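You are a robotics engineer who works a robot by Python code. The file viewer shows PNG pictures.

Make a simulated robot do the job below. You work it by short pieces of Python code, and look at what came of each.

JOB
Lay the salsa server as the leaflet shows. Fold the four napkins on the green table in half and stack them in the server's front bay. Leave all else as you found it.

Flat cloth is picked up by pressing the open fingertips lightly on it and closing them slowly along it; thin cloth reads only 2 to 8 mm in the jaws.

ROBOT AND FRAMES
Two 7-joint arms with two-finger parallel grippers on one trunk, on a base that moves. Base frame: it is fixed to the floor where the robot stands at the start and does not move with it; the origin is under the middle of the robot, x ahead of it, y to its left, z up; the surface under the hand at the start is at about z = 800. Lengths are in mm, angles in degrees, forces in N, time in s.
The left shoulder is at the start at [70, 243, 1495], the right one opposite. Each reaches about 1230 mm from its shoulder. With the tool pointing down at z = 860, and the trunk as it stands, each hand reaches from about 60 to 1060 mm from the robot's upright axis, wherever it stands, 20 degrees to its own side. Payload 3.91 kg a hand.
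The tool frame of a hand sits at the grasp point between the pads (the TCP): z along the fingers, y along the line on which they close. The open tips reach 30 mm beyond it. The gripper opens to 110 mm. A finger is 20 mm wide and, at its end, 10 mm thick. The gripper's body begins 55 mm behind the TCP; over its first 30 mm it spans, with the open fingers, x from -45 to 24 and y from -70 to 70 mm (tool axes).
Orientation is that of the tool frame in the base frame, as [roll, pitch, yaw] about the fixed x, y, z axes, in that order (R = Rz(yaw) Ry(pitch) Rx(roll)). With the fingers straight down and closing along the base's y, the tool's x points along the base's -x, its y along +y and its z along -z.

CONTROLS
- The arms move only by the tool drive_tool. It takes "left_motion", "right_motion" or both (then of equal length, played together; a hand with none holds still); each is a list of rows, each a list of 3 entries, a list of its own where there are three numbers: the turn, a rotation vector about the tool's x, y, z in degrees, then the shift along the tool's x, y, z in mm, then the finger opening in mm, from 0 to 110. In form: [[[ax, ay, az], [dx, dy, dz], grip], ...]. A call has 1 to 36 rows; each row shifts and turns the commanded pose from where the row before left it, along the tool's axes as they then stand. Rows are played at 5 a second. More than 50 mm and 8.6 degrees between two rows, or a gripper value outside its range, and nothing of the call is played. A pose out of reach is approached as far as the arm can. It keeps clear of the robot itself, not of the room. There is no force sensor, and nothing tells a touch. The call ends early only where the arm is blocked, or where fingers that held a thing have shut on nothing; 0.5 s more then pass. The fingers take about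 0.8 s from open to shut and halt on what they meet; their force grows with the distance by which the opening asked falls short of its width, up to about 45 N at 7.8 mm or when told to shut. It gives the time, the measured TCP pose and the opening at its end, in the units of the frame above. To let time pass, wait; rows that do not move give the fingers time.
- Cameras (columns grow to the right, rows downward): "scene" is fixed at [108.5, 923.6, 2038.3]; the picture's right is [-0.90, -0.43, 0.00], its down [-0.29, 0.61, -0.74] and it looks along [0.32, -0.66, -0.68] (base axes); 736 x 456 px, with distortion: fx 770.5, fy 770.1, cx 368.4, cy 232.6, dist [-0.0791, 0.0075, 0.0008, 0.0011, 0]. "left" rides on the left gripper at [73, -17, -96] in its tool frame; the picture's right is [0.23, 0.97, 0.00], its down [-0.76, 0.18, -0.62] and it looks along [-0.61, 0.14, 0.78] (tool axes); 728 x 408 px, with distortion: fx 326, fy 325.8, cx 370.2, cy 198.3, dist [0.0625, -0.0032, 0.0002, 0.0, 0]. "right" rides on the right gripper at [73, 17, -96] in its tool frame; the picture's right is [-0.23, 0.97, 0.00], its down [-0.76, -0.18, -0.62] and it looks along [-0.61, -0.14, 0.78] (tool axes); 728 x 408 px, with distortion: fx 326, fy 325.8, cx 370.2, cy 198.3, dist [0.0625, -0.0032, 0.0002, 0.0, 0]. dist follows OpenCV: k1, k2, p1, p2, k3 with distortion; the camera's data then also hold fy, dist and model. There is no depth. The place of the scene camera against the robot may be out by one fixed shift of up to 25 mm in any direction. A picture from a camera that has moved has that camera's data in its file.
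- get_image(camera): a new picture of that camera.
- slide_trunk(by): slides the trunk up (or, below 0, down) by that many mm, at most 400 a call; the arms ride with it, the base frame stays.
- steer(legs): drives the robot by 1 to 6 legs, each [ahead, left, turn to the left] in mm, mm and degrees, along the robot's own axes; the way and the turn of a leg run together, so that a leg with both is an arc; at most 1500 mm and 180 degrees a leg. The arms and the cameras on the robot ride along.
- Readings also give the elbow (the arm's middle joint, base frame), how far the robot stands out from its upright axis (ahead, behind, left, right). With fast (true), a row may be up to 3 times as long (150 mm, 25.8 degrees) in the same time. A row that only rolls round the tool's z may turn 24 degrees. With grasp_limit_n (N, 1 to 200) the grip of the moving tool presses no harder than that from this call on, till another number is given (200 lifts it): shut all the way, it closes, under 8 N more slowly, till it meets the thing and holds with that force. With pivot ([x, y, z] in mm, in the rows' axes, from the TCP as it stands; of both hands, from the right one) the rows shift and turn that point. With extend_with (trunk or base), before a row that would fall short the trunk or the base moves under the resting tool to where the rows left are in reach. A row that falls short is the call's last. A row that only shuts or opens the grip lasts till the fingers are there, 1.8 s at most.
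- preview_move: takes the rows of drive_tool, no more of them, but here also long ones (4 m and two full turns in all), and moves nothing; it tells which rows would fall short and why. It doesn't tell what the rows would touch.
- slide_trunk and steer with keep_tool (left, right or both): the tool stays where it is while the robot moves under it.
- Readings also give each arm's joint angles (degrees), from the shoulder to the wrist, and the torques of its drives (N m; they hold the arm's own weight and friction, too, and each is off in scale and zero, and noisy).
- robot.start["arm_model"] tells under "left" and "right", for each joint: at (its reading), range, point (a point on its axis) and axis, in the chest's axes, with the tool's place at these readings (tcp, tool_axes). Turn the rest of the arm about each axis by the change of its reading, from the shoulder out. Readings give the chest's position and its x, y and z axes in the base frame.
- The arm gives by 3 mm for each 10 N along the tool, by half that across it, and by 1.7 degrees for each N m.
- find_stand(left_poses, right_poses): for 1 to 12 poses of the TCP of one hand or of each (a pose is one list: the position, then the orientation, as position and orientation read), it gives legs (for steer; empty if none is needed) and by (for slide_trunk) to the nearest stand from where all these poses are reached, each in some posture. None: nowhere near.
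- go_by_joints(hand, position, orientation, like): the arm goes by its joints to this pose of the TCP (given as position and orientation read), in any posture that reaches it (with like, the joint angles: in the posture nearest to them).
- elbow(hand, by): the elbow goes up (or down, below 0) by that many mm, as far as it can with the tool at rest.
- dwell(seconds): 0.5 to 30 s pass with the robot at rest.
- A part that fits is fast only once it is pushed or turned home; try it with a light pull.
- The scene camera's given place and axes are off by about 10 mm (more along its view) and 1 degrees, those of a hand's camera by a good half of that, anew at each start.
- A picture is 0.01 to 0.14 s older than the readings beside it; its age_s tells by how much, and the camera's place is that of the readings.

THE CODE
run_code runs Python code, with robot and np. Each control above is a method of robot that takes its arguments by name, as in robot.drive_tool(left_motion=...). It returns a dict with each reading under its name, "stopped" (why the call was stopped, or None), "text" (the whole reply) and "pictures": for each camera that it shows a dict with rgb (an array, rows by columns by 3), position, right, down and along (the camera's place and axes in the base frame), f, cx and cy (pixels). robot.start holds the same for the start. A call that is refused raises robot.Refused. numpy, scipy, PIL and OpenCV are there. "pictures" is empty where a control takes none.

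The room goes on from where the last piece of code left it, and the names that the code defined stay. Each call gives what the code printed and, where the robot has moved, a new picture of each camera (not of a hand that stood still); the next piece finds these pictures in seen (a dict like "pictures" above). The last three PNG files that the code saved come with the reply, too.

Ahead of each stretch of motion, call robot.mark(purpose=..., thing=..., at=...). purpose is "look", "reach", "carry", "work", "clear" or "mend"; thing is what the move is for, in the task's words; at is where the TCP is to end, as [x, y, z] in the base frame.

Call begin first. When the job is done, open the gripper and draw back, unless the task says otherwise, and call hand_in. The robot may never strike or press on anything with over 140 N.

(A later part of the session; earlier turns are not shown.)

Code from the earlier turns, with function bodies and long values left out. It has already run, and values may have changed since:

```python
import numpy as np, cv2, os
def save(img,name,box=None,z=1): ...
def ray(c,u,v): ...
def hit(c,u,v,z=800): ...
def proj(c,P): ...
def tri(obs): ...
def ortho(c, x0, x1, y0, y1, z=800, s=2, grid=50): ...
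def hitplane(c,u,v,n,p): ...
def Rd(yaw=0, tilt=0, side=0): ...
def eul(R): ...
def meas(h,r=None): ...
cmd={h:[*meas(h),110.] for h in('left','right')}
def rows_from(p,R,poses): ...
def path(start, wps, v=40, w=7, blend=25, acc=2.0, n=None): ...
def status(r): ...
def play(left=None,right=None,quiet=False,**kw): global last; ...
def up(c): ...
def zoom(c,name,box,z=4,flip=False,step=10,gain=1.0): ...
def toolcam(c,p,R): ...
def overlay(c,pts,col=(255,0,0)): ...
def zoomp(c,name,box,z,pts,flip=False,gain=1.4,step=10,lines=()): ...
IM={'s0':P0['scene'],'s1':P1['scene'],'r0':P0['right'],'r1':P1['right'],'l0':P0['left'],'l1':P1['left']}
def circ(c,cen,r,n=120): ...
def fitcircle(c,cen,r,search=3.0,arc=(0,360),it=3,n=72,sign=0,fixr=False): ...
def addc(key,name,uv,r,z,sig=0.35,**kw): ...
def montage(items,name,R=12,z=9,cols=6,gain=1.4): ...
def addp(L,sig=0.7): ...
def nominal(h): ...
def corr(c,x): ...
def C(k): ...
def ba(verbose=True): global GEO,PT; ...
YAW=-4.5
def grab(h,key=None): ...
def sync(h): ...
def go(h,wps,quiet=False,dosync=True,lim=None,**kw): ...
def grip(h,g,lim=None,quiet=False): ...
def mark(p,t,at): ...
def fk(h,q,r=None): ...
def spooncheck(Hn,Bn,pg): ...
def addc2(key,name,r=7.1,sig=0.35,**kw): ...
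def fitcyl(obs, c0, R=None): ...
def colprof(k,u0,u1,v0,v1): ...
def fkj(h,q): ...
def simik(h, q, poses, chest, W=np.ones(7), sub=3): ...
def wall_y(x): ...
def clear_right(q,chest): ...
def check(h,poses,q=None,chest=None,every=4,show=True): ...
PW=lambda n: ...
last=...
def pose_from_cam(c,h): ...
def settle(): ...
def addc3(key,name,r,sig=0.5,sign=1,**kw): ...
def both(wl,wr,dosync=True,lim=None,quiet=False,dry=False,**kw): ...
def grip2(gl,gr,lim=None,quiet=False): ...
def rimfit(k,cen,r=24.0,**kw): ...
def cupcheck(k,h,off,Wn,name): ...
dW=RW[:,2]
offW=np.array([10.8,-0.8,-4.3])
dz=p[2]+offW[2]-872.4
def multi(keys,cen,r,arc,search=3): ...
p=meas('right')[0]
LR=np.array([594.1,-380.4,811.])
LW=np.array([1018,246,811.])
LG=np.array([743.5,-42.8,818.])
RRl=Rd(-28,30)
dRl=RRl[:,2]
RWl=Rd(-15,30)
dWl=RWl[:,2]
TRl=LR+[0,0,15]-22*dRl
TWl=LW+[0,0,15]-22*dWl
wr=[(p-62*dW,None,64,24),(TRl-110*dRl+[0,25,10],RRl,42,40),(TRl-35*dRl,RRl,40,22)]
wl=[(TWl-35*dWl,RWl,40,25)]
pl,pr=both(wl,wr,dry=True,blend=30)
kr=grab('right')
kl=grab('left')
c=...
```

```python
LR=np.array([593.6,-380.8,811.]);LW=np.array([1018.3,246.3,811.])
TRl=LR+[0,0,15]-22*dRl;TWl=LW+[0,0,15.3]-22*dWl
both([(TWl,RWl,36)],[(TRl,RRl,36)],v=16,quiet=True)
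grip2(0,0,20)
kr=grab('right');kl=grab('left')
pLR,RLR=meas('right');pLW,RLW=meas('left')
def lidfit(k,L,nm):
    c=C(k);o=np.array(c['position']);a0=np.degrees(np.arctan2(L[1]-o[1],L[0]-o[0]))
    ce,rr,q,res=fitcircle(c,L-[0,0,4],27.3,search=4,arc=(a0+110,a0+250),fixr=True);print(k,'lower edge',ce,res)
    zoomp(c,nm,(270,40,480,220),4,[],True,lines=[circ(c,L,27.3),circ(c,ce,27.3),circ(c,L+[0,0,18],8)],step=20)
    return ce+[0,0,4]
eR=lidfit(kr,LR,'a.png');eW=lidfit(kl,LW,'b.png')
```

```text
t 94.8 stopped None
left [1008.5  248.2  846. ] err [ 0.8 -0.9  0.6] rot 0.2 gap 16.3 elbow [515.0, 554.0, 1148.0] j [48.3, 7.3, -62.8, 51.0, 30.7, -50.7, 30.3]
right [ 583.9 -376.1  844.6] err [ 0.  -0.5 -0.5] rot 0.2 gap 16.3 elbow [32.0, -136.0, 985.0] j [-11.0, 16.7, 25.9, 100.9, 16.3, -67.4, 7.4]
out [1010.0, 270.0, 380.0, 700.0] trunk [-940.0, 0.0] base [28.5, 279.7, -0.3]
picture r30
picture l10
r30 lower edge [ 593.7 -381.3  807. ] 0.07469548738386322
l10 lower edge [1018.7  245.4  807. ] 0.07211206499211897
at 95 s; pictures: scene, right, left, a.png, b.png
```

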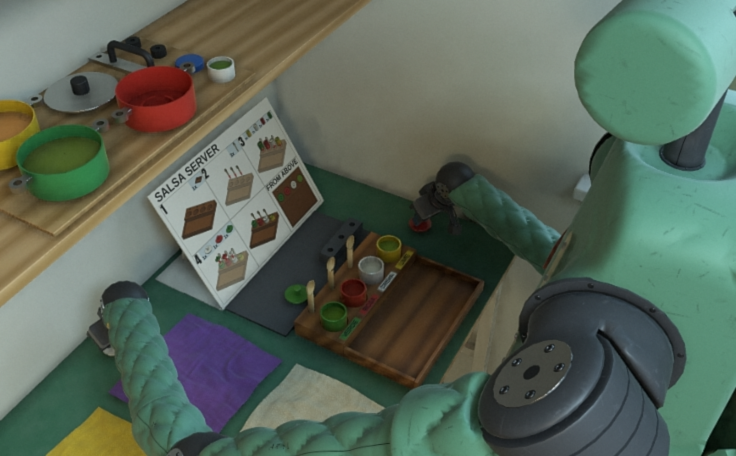

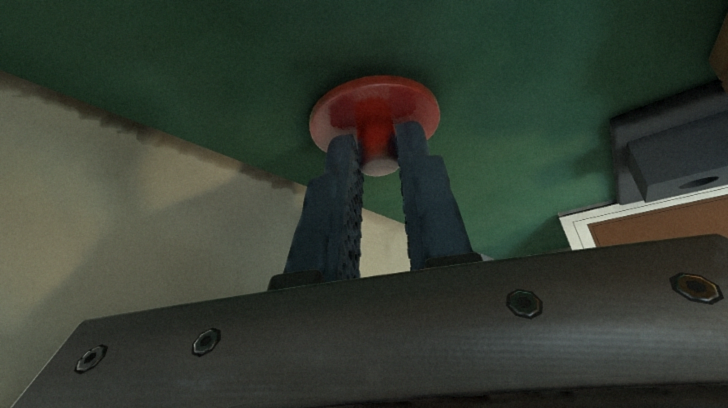

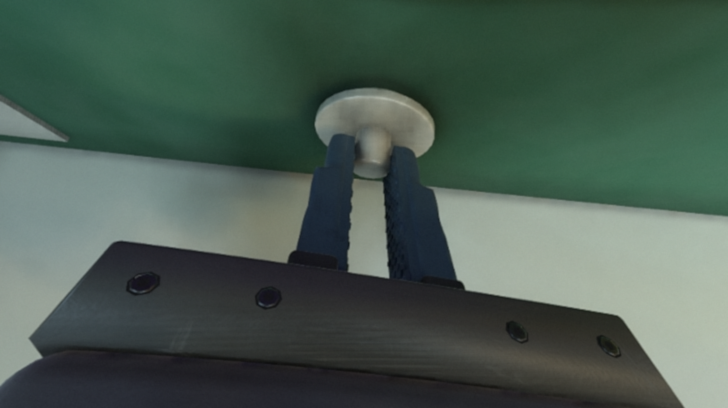

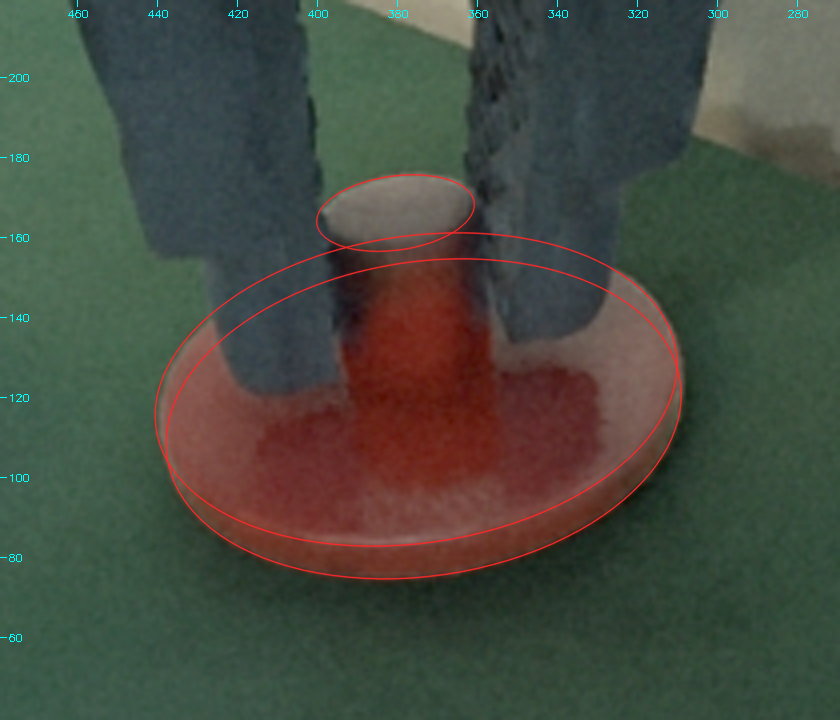

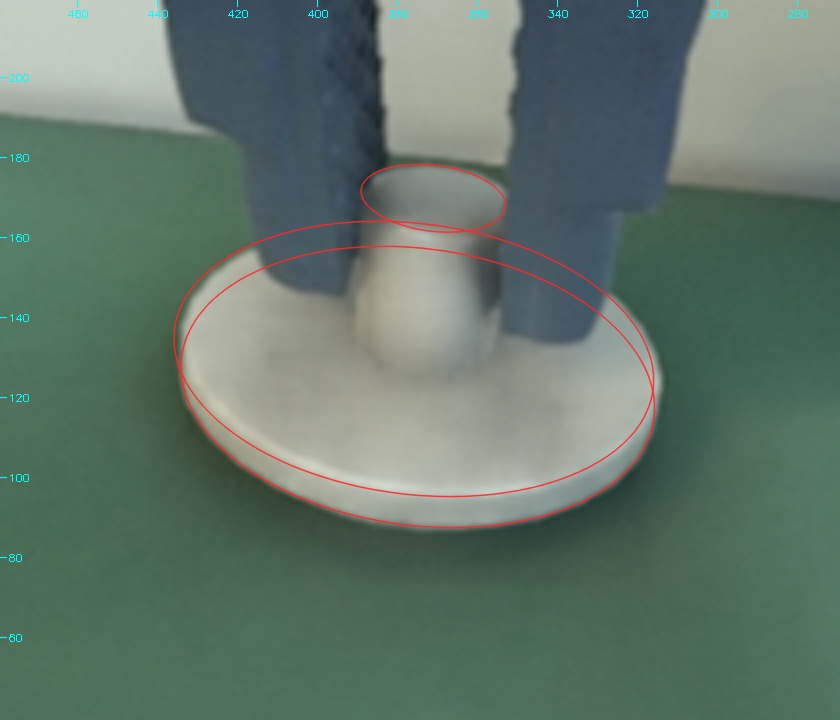

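```python
tR=RLR.T@(eR-pLR);tW=RLW.T@(eW-pLW);print(tR,tW)
RW2=Rd(-25,30);CW=np.array([611,-144.2,872.5])
hWl=CW+[0,0,4+18]-RW2@tW
wl=[(pLW+[-8,0,35],None,None,18),((780,180,935),None,None,42),((605,80,945),RW2,None,42),((590,-70,945),None,None,36),(hWl,None,None,20)]
wr=[(pLR+[0,0,40],None,None,18),((580,-345,935),Rd(-10,30),None,25)]
pl,pr=both(wl,wr,dry=True,blend=35)
mark('carry','white lid (red lid lifted)',hWl-[0,0,18])
play(left=pl,right=pr)
def lidhover(h,t,Cc,nm='a.png'):
    k=grab(h);c=C(k);p,R=meas(h);L=p+R@t
    o=np.array(c['position']);a0=np.degrees(np.arctan2(L[1]-o[1],L[0]-o[0]))
    le,_,_,res=fitcircle(c,L-[0,0,4],27.3,search=3,arc=(a0+110,a0+250),fixr=True)
    ce,_,_,res2=fitcircle(c,Cc,24.1,search=4,arc=(a0+115,a0+245),fixr=True,sign=1)
    print('lid',L,'fit',le,res,'cup',ce,res2,'shift',(ce-le)[:2])
    zoomp(c,nm,(270,0,480,200),5,[],True,lines=[circ(c,le,27.3),circ(c,ce,24.1),circ(c,ce,27.3)],step=20)
    return L,le,ce
L,le,ce=lidhover('left',tW,CW)
```

```text
[ 7.1 -0.  34.7] [ 8.3 -0.2 35.6]
3 [966.4 237.7 889.4] elbow [ 500.3  594.3 1136.4] q [ 45.9  11.9 -63.2  65.2  28.3 -58.6  35.9] 
7 [815.3 190.9 926.4] elbow [ 448.   638.7 1097. ] q [ 39.   16.8 -65.6  89.5  20.1 -72.2  48.5] 
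11 [672.  118.3 941.2] elbow [ 412.9  624.  1065.1] q [ 34.2  15.3 -71.2 102.5  14.1 -80.   52.8] 
15 [597.7   7.4 945. ] elbow [ 405.5  533.9 1046.7] q [ 32.8   5.8 -76.2 100.2   9.6 -83.9  54.9] 
19 [ 595.4 -102.9  937.7] elbow [ 407.9  426.6 1056.7] q [ 33.7  -5.6 -77.8  87.6   7.6 -82.3  56.1] 
22 [ 601.4 -139.5  929.5] elbow [ 407.3  390.1 1065.2] q [ 34.2  -9.5 -78.   81.6   7.3 -80.3  56.2] 
3 [ 583.9 -376.1  850.9] elbow [  30.6 -140.5  985.4] q [-12.   16.6  26.2 102.   16.3 -68.1   7.5] [79.5 95.2]
7 [ 583.9 -375.9  869.2] elbow [  30.5 -144.3  986.6] q [-12.   17.   26.6 103.8  16.6 -70.1   7.8] [79.7 93.8]
11 [ 583.2 -370.5  891.1] elbow [  26.4 -152.8  990.2] q [-12.6  18.   26.6 106.2  18.4 -72.1   6.7] [81.6 90.5]
15 [ 581.6 -357.9  914.1] elbow [  13.4 -176.3 1001.5] q [-14.3  20.7  25.8 108.8  24.5 -73.2   1.3] [81.  78.3]
19 [ 580.3 -347.4  931.2] elbow [   5.6 -193.2 1010.4] q [-15.5  22.7  25.4 110.7  28.8 -74.1  -2.6] [81.6 71.1]
22 [ 580. -345.  935.] elbow [   4.1 -197.1 1012.5] q [-15.7  23.1  25.3 111.1  29.8 -74.3  -3.5] [81.7 69.7]
min wall,sill [79.5 69.7]
every row is in reach
t 99.9 stopped None
left [ 600.6 -139.6  929.1] err [-0.8 -0.1 -0.4] rot 0.1 gap 16.3 elbow [409.0, 396.0, 1068.0] j [35.1, -9.3, -78.1, 81.5, 7.5, -79.8, 56.7]
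right [ 580.7 -344.8  935.3] err [0.7 0.2 0.3] rot 0.3 gap 16.3 elbow [7.0, -194.0, 1012.0] j [-14.5, 23.4, 24.7, 110.7, 29.4, -74.5, -3.4]
out [600.0, 270.0, 310.0, 670.0] trunk [-940.0, 0.0] base [28.5, 279.7, -0.3]
picture l11
lid [ 610.2 -144.3  894.1] fit [ 610.2 -144.1  890.1] 0.10999295259074415 cup [ 612.6 -143.8  872.5] 0.046882240153143684 shift [2.3 0.4]
at 100 s; pictures: scene, right, left, a.png
```

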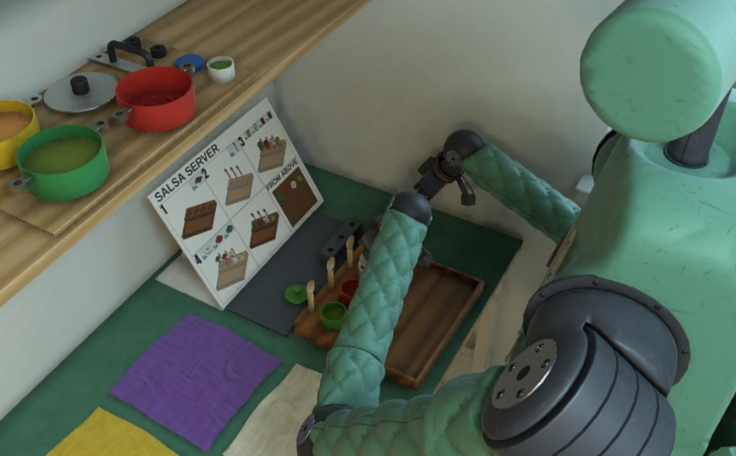

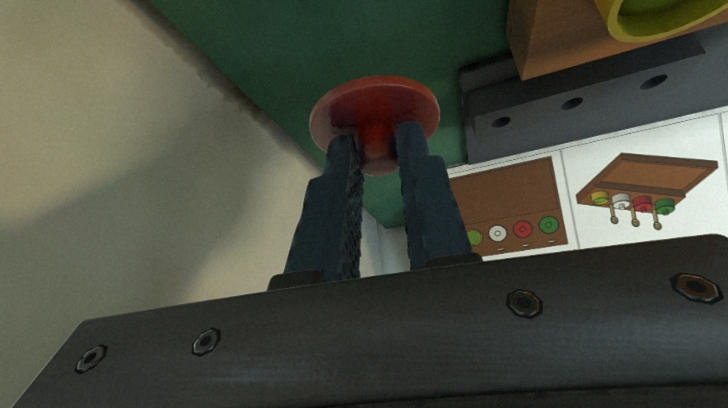

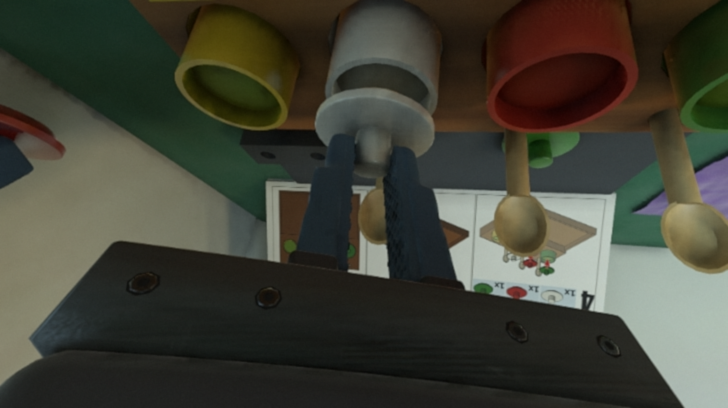

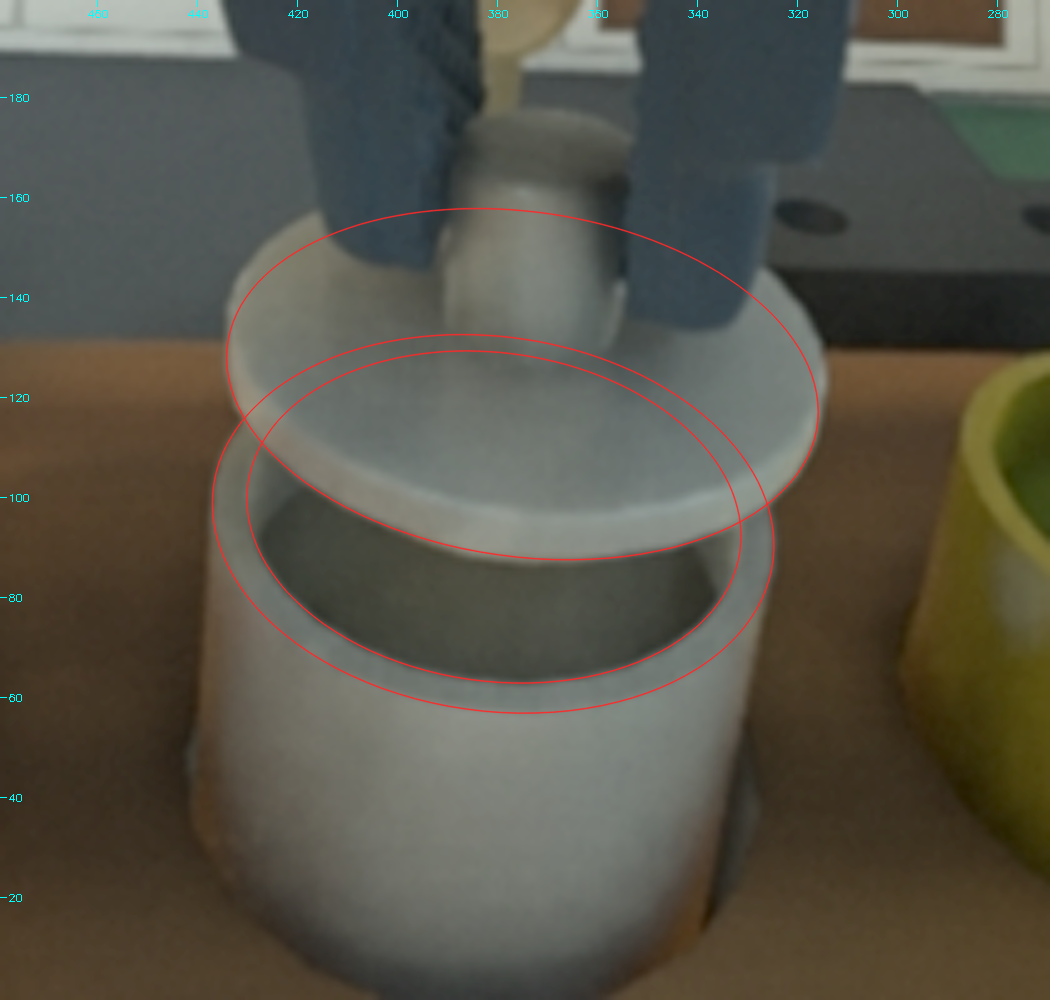

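```python
a1,_=rimfit('l11',np.array([617.6,-66,872.5]),r=24.1);a2,_=rimfit('l11',np.array([604.8,-221.7,872.5]),r=24.1)
```

```text
l11 rim [617.2 -66.9 872.5] 24.01 0.06 scaled [617.7 -66.8 872.1]
l11 rim [ 605.9 -221.4  872.5] 23.97 0.09 scaled [ 606.6 -222.1  871.9]
at 100 s; pictures: none, as the robot has not moved
```

```python
p=meas('left')[0]
go('left',[(p+[2,.3,-6],None,None,6),(p+[2,.3,-18.6],None,None,6)],blend=2)
k=grab('left');c=C(k);p,R=meas('left');L=p+R@tW;print(L,last['left_joint torques'])
zoomp(c,'a.png',(270,0,480,200),5,[],True,lines=[circ(c,L-[0,0,4],27.3)],step=20)
```

```text
t 101.4 stopped None
left [ 602.5 -139.1  910.9] err [-0.1  0.2  0.4] rot 0.1 gap 16.3 elbow [404.0, 396.0, 1064.0] j [34.4, -9.3, -78.3, 79.7, 6.9, -77.9, 56.6]
right [ 580.6 -345.1  935.1] err [ 0.6 -0.1  0.1] rot 0.3 gap 16.3 elbow [8.0, -194.0, 1012.0] j [-14.5, 23.4, 24.7, 110.7, 29.4, -74.5, -3.4]
out [600.0, 270.0, 310.0, 680.0] trunk [-940.0, 0.0] base [28.5, 279.7, -0.3]
picture l12
[ 612.1 -143.8  875.9] [29.47, -22.26, 8.54, 13.53, -0.5, 0.22, 0.08]
at 101 s; pictures: scene, left, a.png
```

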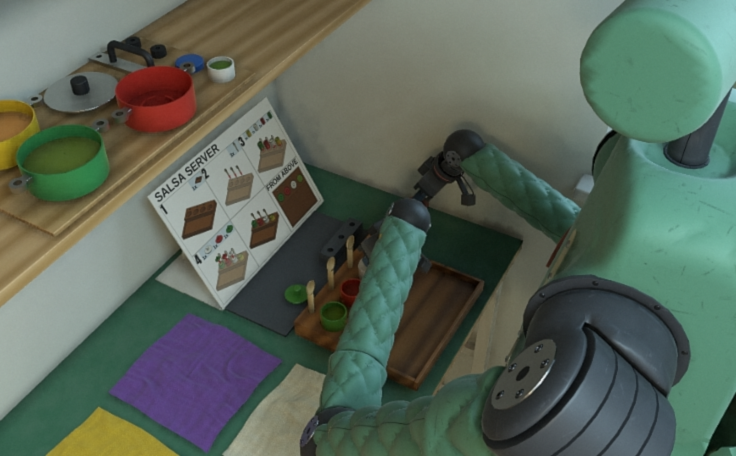

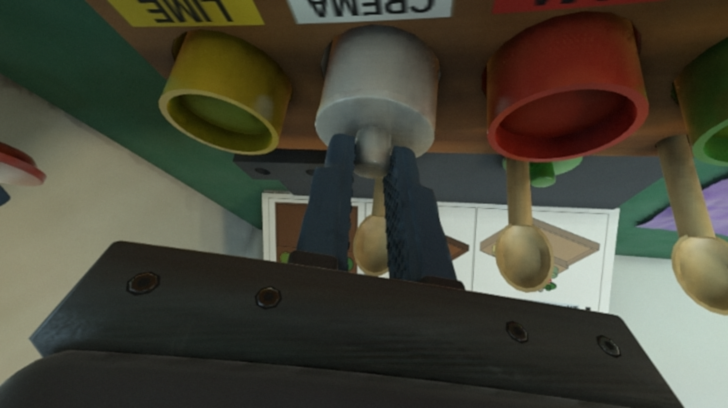

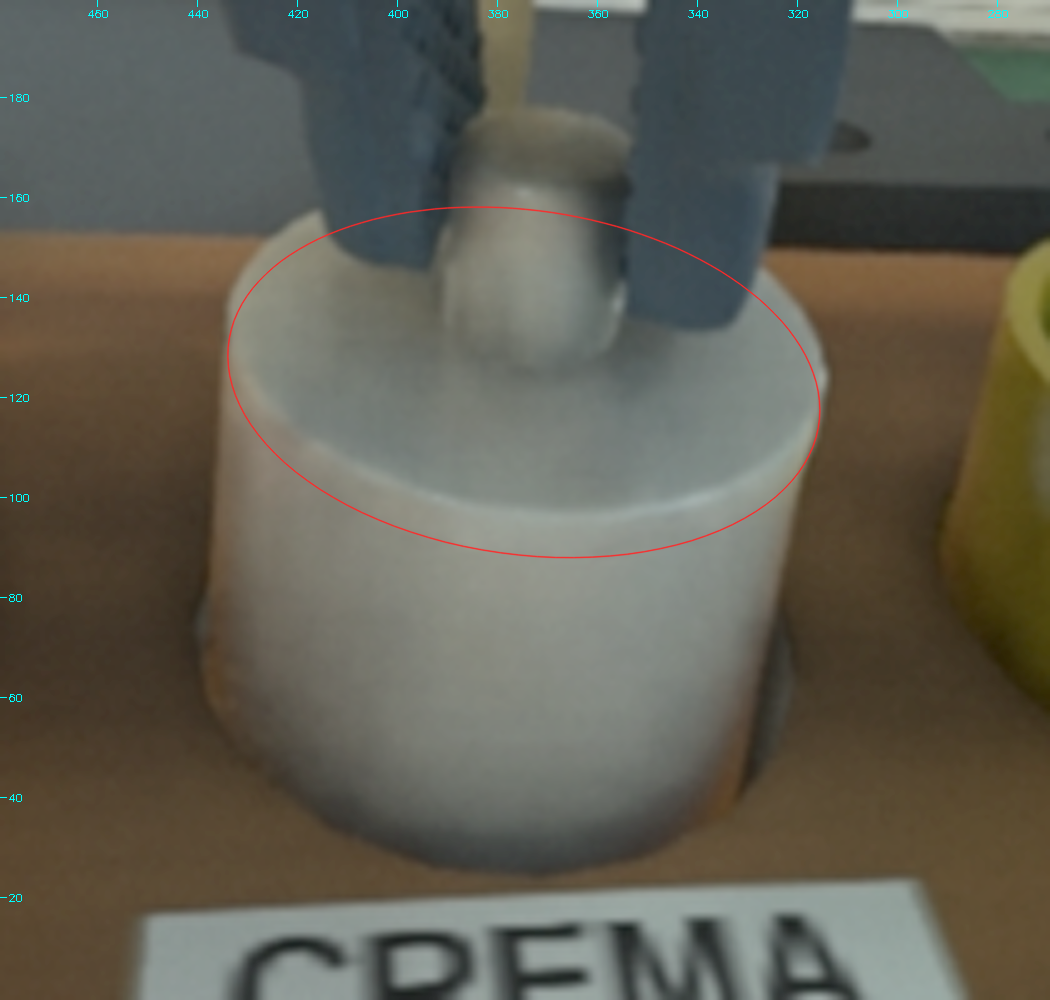

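```python
p,R=meas('left');d2=R[:,2]
RG=Rd(-25,-10);dG=RG[:,2];TGl=LG+[0,0,14]-22*dG
RR2=Rd(-4.5,30);CR=np.array([617.5,-66.3,872.5]);hRl=CR+[0,0,4+18]-RR2@tR
sync('left');sync('right');cmd['left'][2]=36
pl=path(cmd['left'],[(p-45*d2,None,36,22),((630,-70,1005),Rd(-25,15),36,36),((735,-45,1000),Rd(-25,-5),36,30),(TGl-45*dG,RG,36,24)],blend=30)
pr=path(cmd['right'],[((560,-240,955),RR2,None,34),((585,-90,955),None,None,30),(hRl,None,None,16)],blend=30)
pr=[tuple(cmd['right'])]*5+pr
n=max(len(pl),len(pr));pl+=[pl[-1]]*(n-len(pl));pr+=[pr[-1]]*(n-len(pr))
q=check('left',pl);check('left',path(pl[-1],[(TGl,RG,36)]),q);check('right',pr)
print([round(np.linalg.norm(a[0]-b[0])) for a,b in zip(pl,pr)])
print(robot.preview_move(left_motion=rows_from(*cmd['left'][:2],pl),right_motion=rows_from(*cmd['right'][:2],pr))['text'])
cmd['left'][2]=0
```

```text
3 [ 597.5 -110.3  967.6] elbow [ 416.7  408.7 1068.8] q [ 35.3  -7.1 -75.5  87.7  12.9 -87.5  54. ] 
7 [ 691.8  -55.3 1002.1] elbow [ 467.4  398.  1114.7] q [  42.    -8.5  -64.3   77.5   32.8 -100.4   42.3] 
11 [745.6 -46.5 943.2] elbow [ 481.7  358.1 1143.8] q [ 45.2 -13.  -62.1  58.5  38.2 -99.   33.9] 
15 [754.  -47.7 898. ] elbow [ 478.   336.  1150.1] q [ 45.4 -15.4 -62.4  49.6  38.5 -95.2  30.6] 
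17 [754.  -47.7 898. ] elbow [ 478.   336.  1150.1] q [ 45.4 -15.4 -62.4  49.6  38.5 -95.2  30.6] 
2 [747.  -44.4 853.7] elbow [ 467.5  329.3 1142.3] q [ 44.  -16.1 -63.4  45.4  37.7 -91.   29.2] 
3 [ 580.6 -345.1  935.1] elbow [   4.4 -199.  1011.6] q [-15.3  23.   24.9 111.   29.4 -74.4  -3.3] [81.6 68.9]
7 [ 567.9 -280.1  947.4] elbow [ -14.6 -178.8 1006.7] q [-17.3  20.8  21.9 117.4  27.3 -76.5  -2.1] [140.2 109.6]
11 [ 573.6 -158.6  955. ] elbow [  -9.9 -125.3  986.6] q [-16.4  15.4  12.7 124.   17.7 -79.9   2.8] [230.6 182.6]
15 [598.4 -74.6 938.1] elbow [ 14.3 -76.  970. ] q [-13.5  10.6   4.7 122.9   8.8 -80.2   6.2] [281.3 234. ]
17 [606.4 -65.4 928.1] elbow [ 20.1 -69.3 967.8] q [-12.8   9.9   3.7 121.5   7.7 -79.3   6.4] [288.3 241.1]
min wall,sill [81.6 68.9]
[209, 211, 218, 238, 265, 280, 273, 262, 257, 245, 224, 206, 193, 185, 175, 163, 154, 152]
every row is in reach
at 101 s; pictures: scene
```

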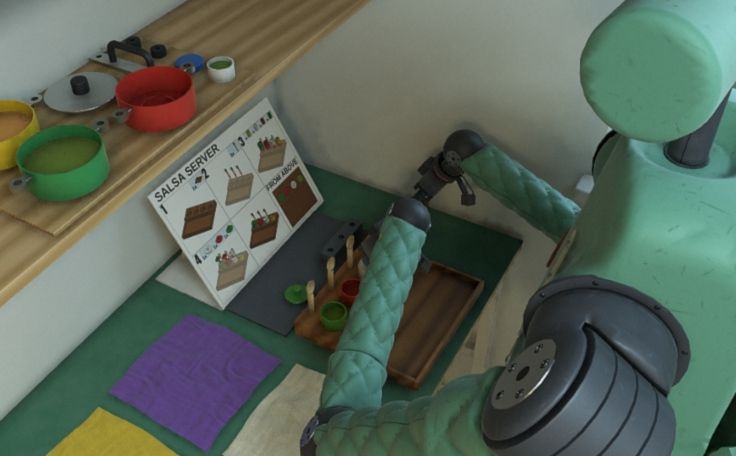

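```python
mark('clear','white lid',p-45*d2)
grip('left',36,quiet=True)
mark('carry','red lid (left hand reaches for the green lid)',hRl-[0,0,18])
play(left=pl,right=pr)
L,le,ce=lidhover('right',tR,CR)
kl=grab('left');c=C(kl);cg,rr,q,res=fitcircle(c,LG,27.3,search=4,arc=(-130,80));print(cg,rr,res)
zoomp(c,'b.png',(250,30,500,230),4,[],True,lines=[circ(c,cg,27.3),circ(c,cg+[0,0,18],8),circ(c,cg,8)],step=20)
```

```text
t 106.0 stopped None
left [754.5 -48.1 897.6] err [ 0.5 -0.4 -0.4] rot 0.3 gap 36.5 elbow [479.0, 340.0, 1153.0] j [46.0, -15.7, -62.3, 49.0, 38.4, -94.7, 30.5]
right [606.2 -65.  927.9] err [-0.2  0.4 -0.2] rot 0.3 gap 16.3 elbow [21.0, -60.0, 967.0] j [-12.2, 9.9, 4.0, 121.4, 7.8, -79.2, 6.1]
out [820.0, 270.0, 320.0, 410.0] trunk [-940.0, 0.0] base [28.5, 279.7, -0.3]
picture r31
lid [617.2 -65.9 894.3] fit [617.2 -65.7 890.3] 0.06848178196827348 cup [616.3 -66.1 872.5] 0.05439907986303183 shift [-0.9 -0.4]
picture l13
[743.8 -41.9 818. ] 27.406972691923027 0.09845671588958282
at 106 s; pictures: scene, right, left, a.png, b.png
```

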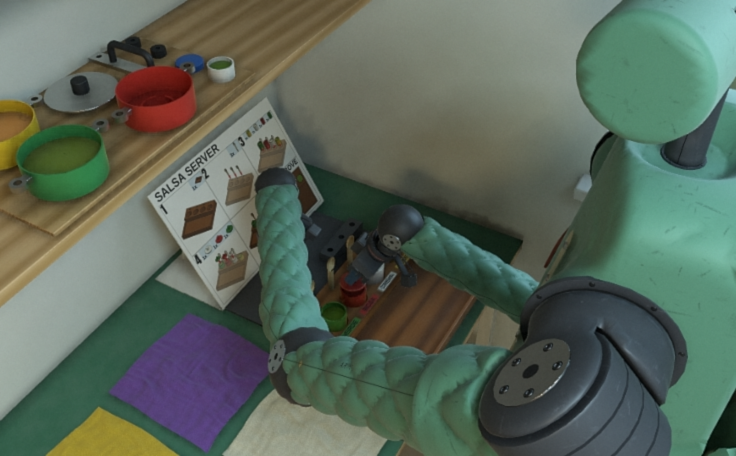

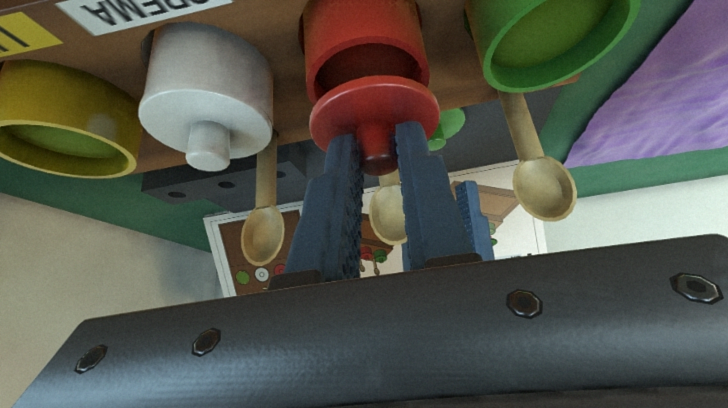

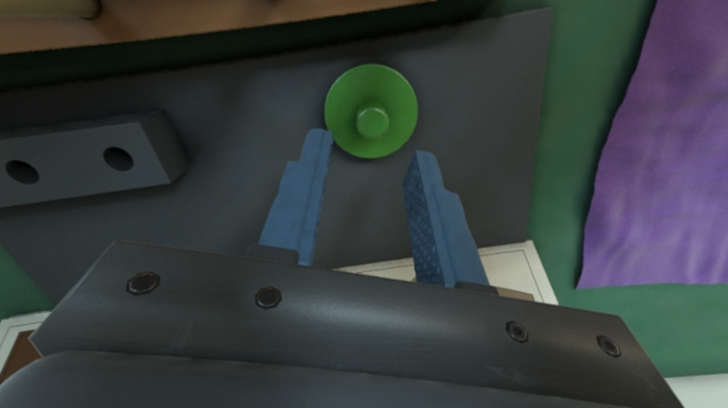

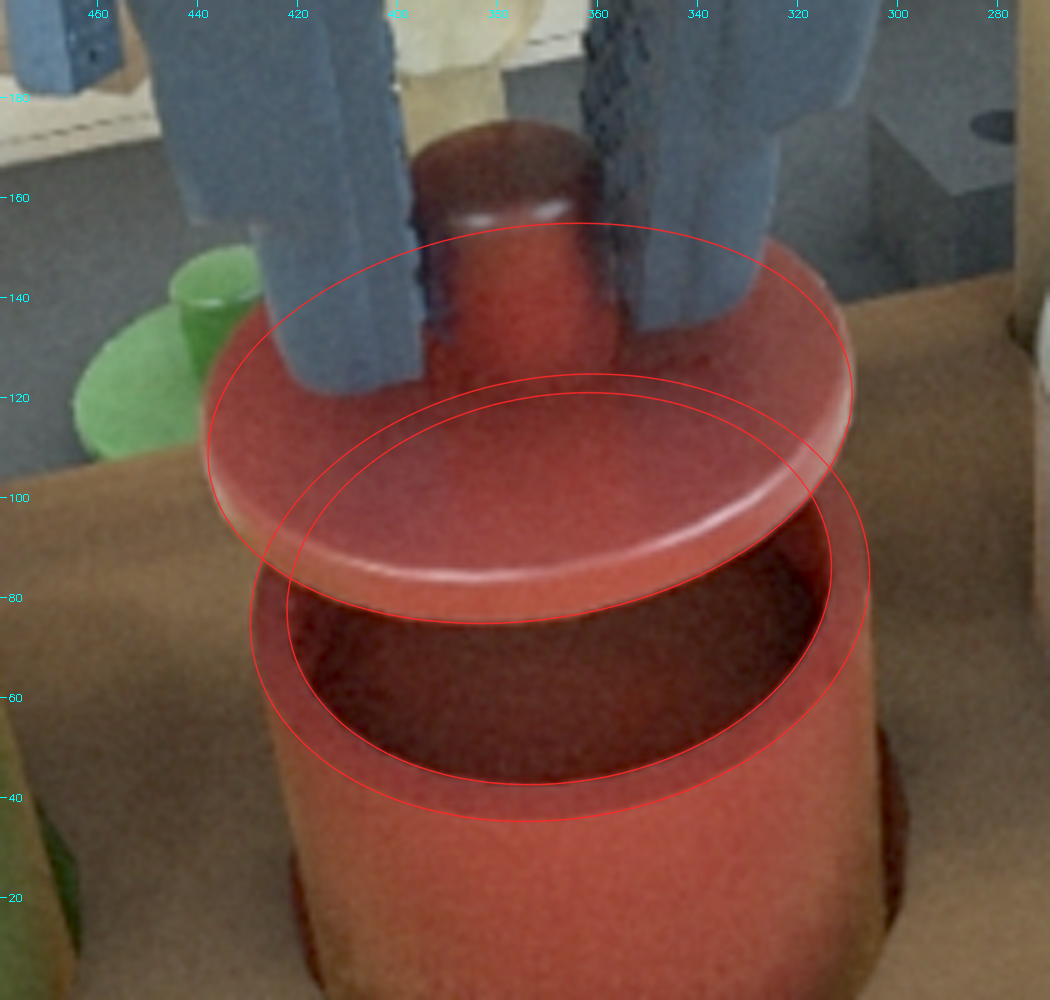

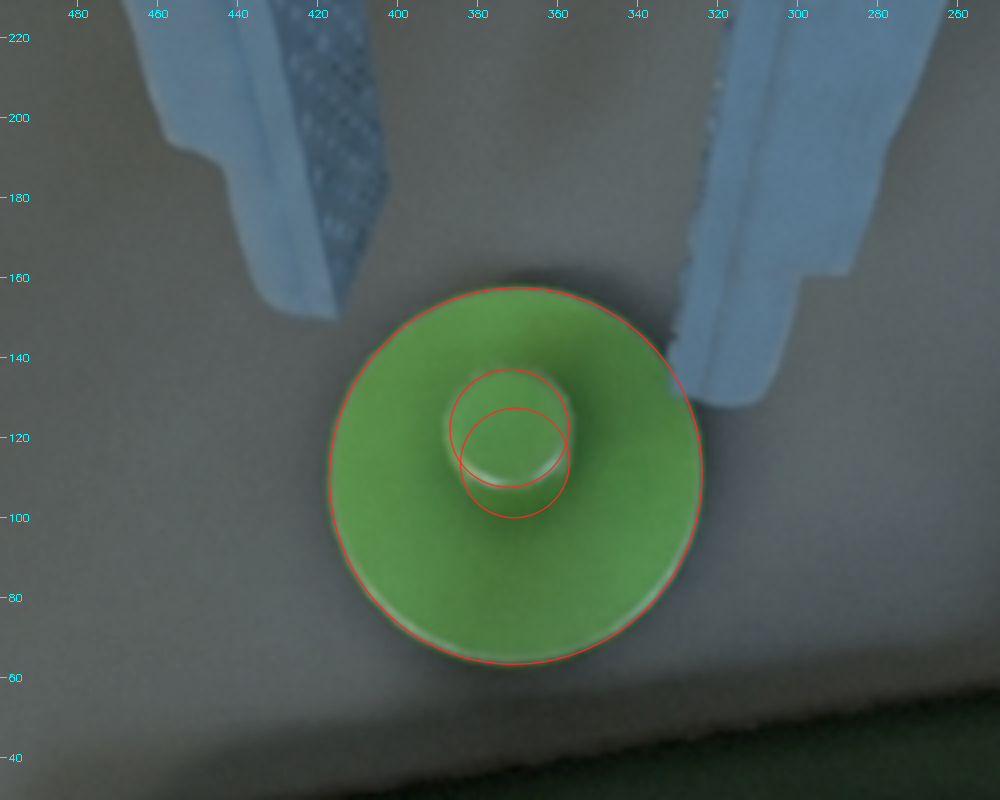

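```python
LG=np.array([743.7,-42,818.5]);TGl=LG+[0,0,14]-22*dG
p=meas('right')[0]
both([(TGl,RG,34,15)],[(p+[-.7,-.4,-6],None,None,6),(p+[-.7,-.4,-18.6],None,None,6)],blend=2)
kr=grab('right');c=C(kr);p,R=meas('right');L=p+R@tR;print(L)
zoomp(c,'a.png',(270,0,480,200),5,[],True,lines=[circ(c,L-[0,0,4],27.3)],step=20)
```

```text
t 107.6 stopped None
left [746.7 -42.7 853.2] err [-0.5  0.9 -1. ] rot 0.3 gap 33.4 elbow [468.0, 335.0, 1143.0] j [44.4, -16.3, -62.8, 45.2, 37.2, -90.9, 28.9]
right [605.2 -66.1 909.4] err [-0.3 -0.7  0.1] rot 0.3 gap 16.3 elbow [16.0, -59.0, 968.0] j [-12.9, 9.8, 3.9, 119.7, 7.7, -76.9, 5.9]
out [810.0, 270.0, 320.0, 410.0] trunk [-940.0, 0.0] base [28.5, 279.7, -0.3]
picture r32
[616.3 -67.  875.8]
at 108 s; pictures: scene, right, left, a.png
```

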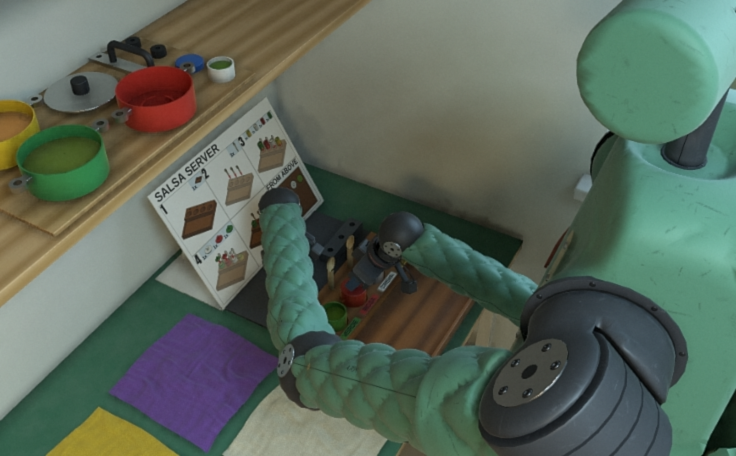

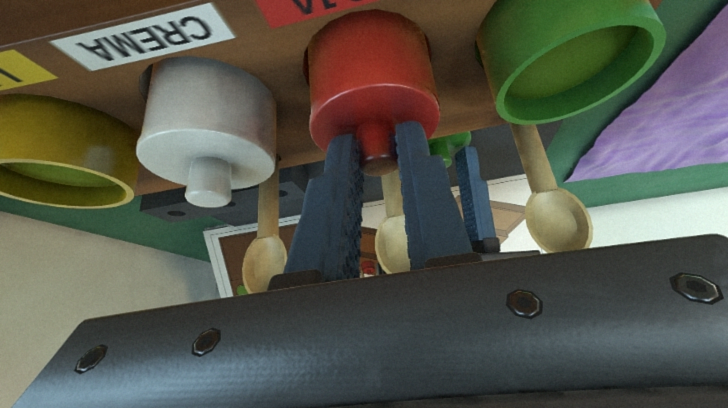

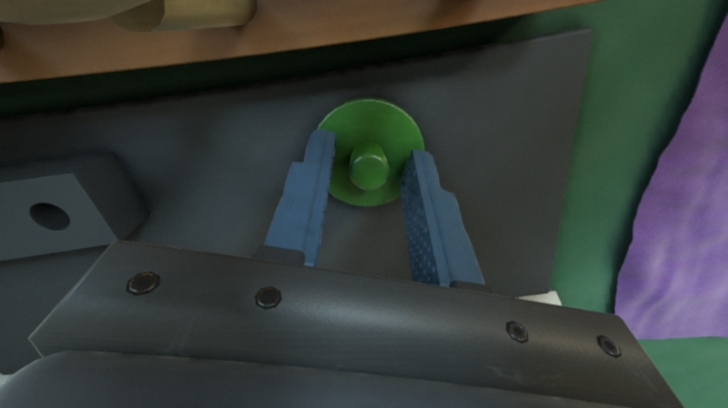

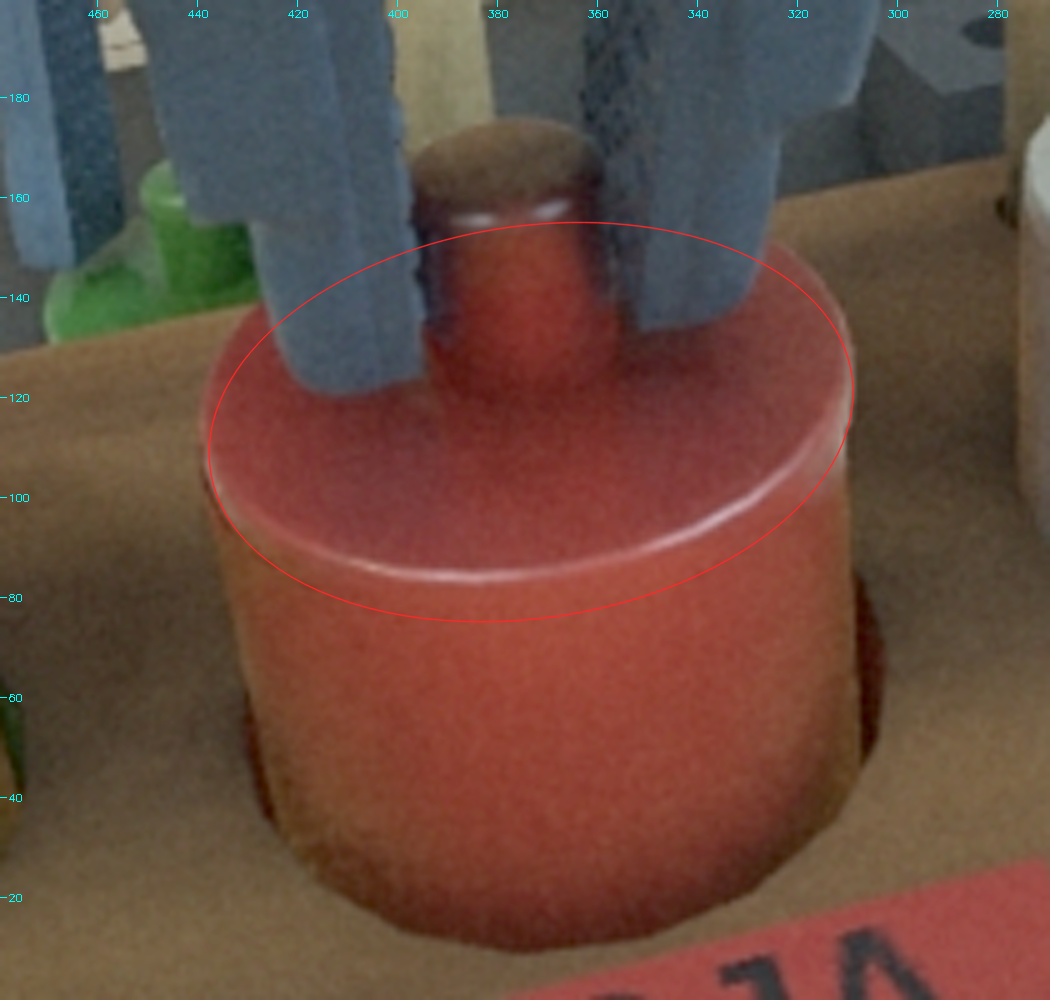

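```python
mark('reach','green lid (red lid released)',TGl)
grip2(0,36,20)
kl=grab('left');pLG,RLG=meas('left')
eG=lidfit(kl,LG,'a.png');tG=RLG.T@(eG-pLG);print(tG)
CG=np.array([622.8,10.8,872.5]);hGl=CG+[0,0,4+18]-RG@tG
p,R=meas('right')
RN_R=Rd(90+YAW,0);RN_L=Rd(-90+YAW,0)
wl=[((pLG[0]+4,pLG[1],992),None,None,28),((hGl[0],hGl[1],992),None,None,26),(hGl,None,None,20)]
wr=[(p-50*R[:,2],None,36,22),((480,-190,990),Rd(60,5),50,34)]
pl,pr=both(wl,wr,dry=True,blend=25)
print([round(np.linalg.norm(a[0]-b[0])) for a,b in zip(pl,pr)])
```

```text
t 109.2 stopped None
left [746.9 -43.5 853.3] err [-0.3  0.1 -0.9] rot 0.2 gap 16.3 elbow [468.0, 334.0, 1143.0] j [44.4, -16.4, -62.9, 45.2, 37.0, -90.8, 29.1]
right [605.7 -66.3 909.7] err [ 0.2 -0.9  0.4] rot 0.3 gap 36.5 elbow [16.0, -59.0, 968.0] j [-12.8, 9.8, 3.9, 119.7, 7.7, -77.0, 5.9]
out [810.0, 270.0, 320.0, 410.0] trunk [-940.0, 0.0] base [28.5, 279.7, -0.3]
picture l14
l14 lower edge [744.  -41.5 814.5] 0.1918476420148778
[-2.6  0.5 34.9]
3 [749.2 -43.5 932.4] elbow [ 482.5  350.9 1146.5] q [ 45.2 -14.  -61.5  55.4  38.5 -99.4  32.6] 
7 [710.2 -26.4 992. ] elbow [ 477.9  387.3 1127.2] q [  43.4  -10.   -60.7   69.8   39.6 -107.9   38.1] 
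11 [628.4   7.8 983.6] elbow [ 438.4  437.  1078.5] q [  36.8   -4.6  -62.5   84.3   38.7 -112.    44. ] 
15 [625.8   8.9 929.3] elbow [ 425.7  440.6 1068. ] q [  35.2   -4.2  -64.2   80.6   37.1 -107.2   42.3] 
3 [578.5 -69.9 951.4] elbow [ -1.  -79.1 974.1] q [-15.4  11.1   4.9 126.1   9.7 -81.9   5.2] [277.3 229.7]
7 [ 542.2 -112.7  967.3] elbow [  -9.1 -195.2 1014. ] q [-17.5  24.    6.3 127.5  26.6 -88.6 -10.5] [160.7 112.7]
11 [ 505.9 -157.7  980.5] elbow [ -12.  -292.7 1073.5] q [-20.2  35.9   7.5 127.4  40.3 -93.4 -27. ] [63.  18.1]
15 [ 480. -190.  990.] elbow [ -11.5 -350.3 1124. ] q [-22.6  43.9   7.9 127.   47.4 -96.  -39.5] [5.5 7.6]
min wall,sill [5.5 2. ]
every row is in reach
[155, 159, 166, 174, 184, 195, 195, 190, 189, 191, 196, 206, 220, 237, 250, 254]
at 109 s; pictures: scene, right, left, a.png
```

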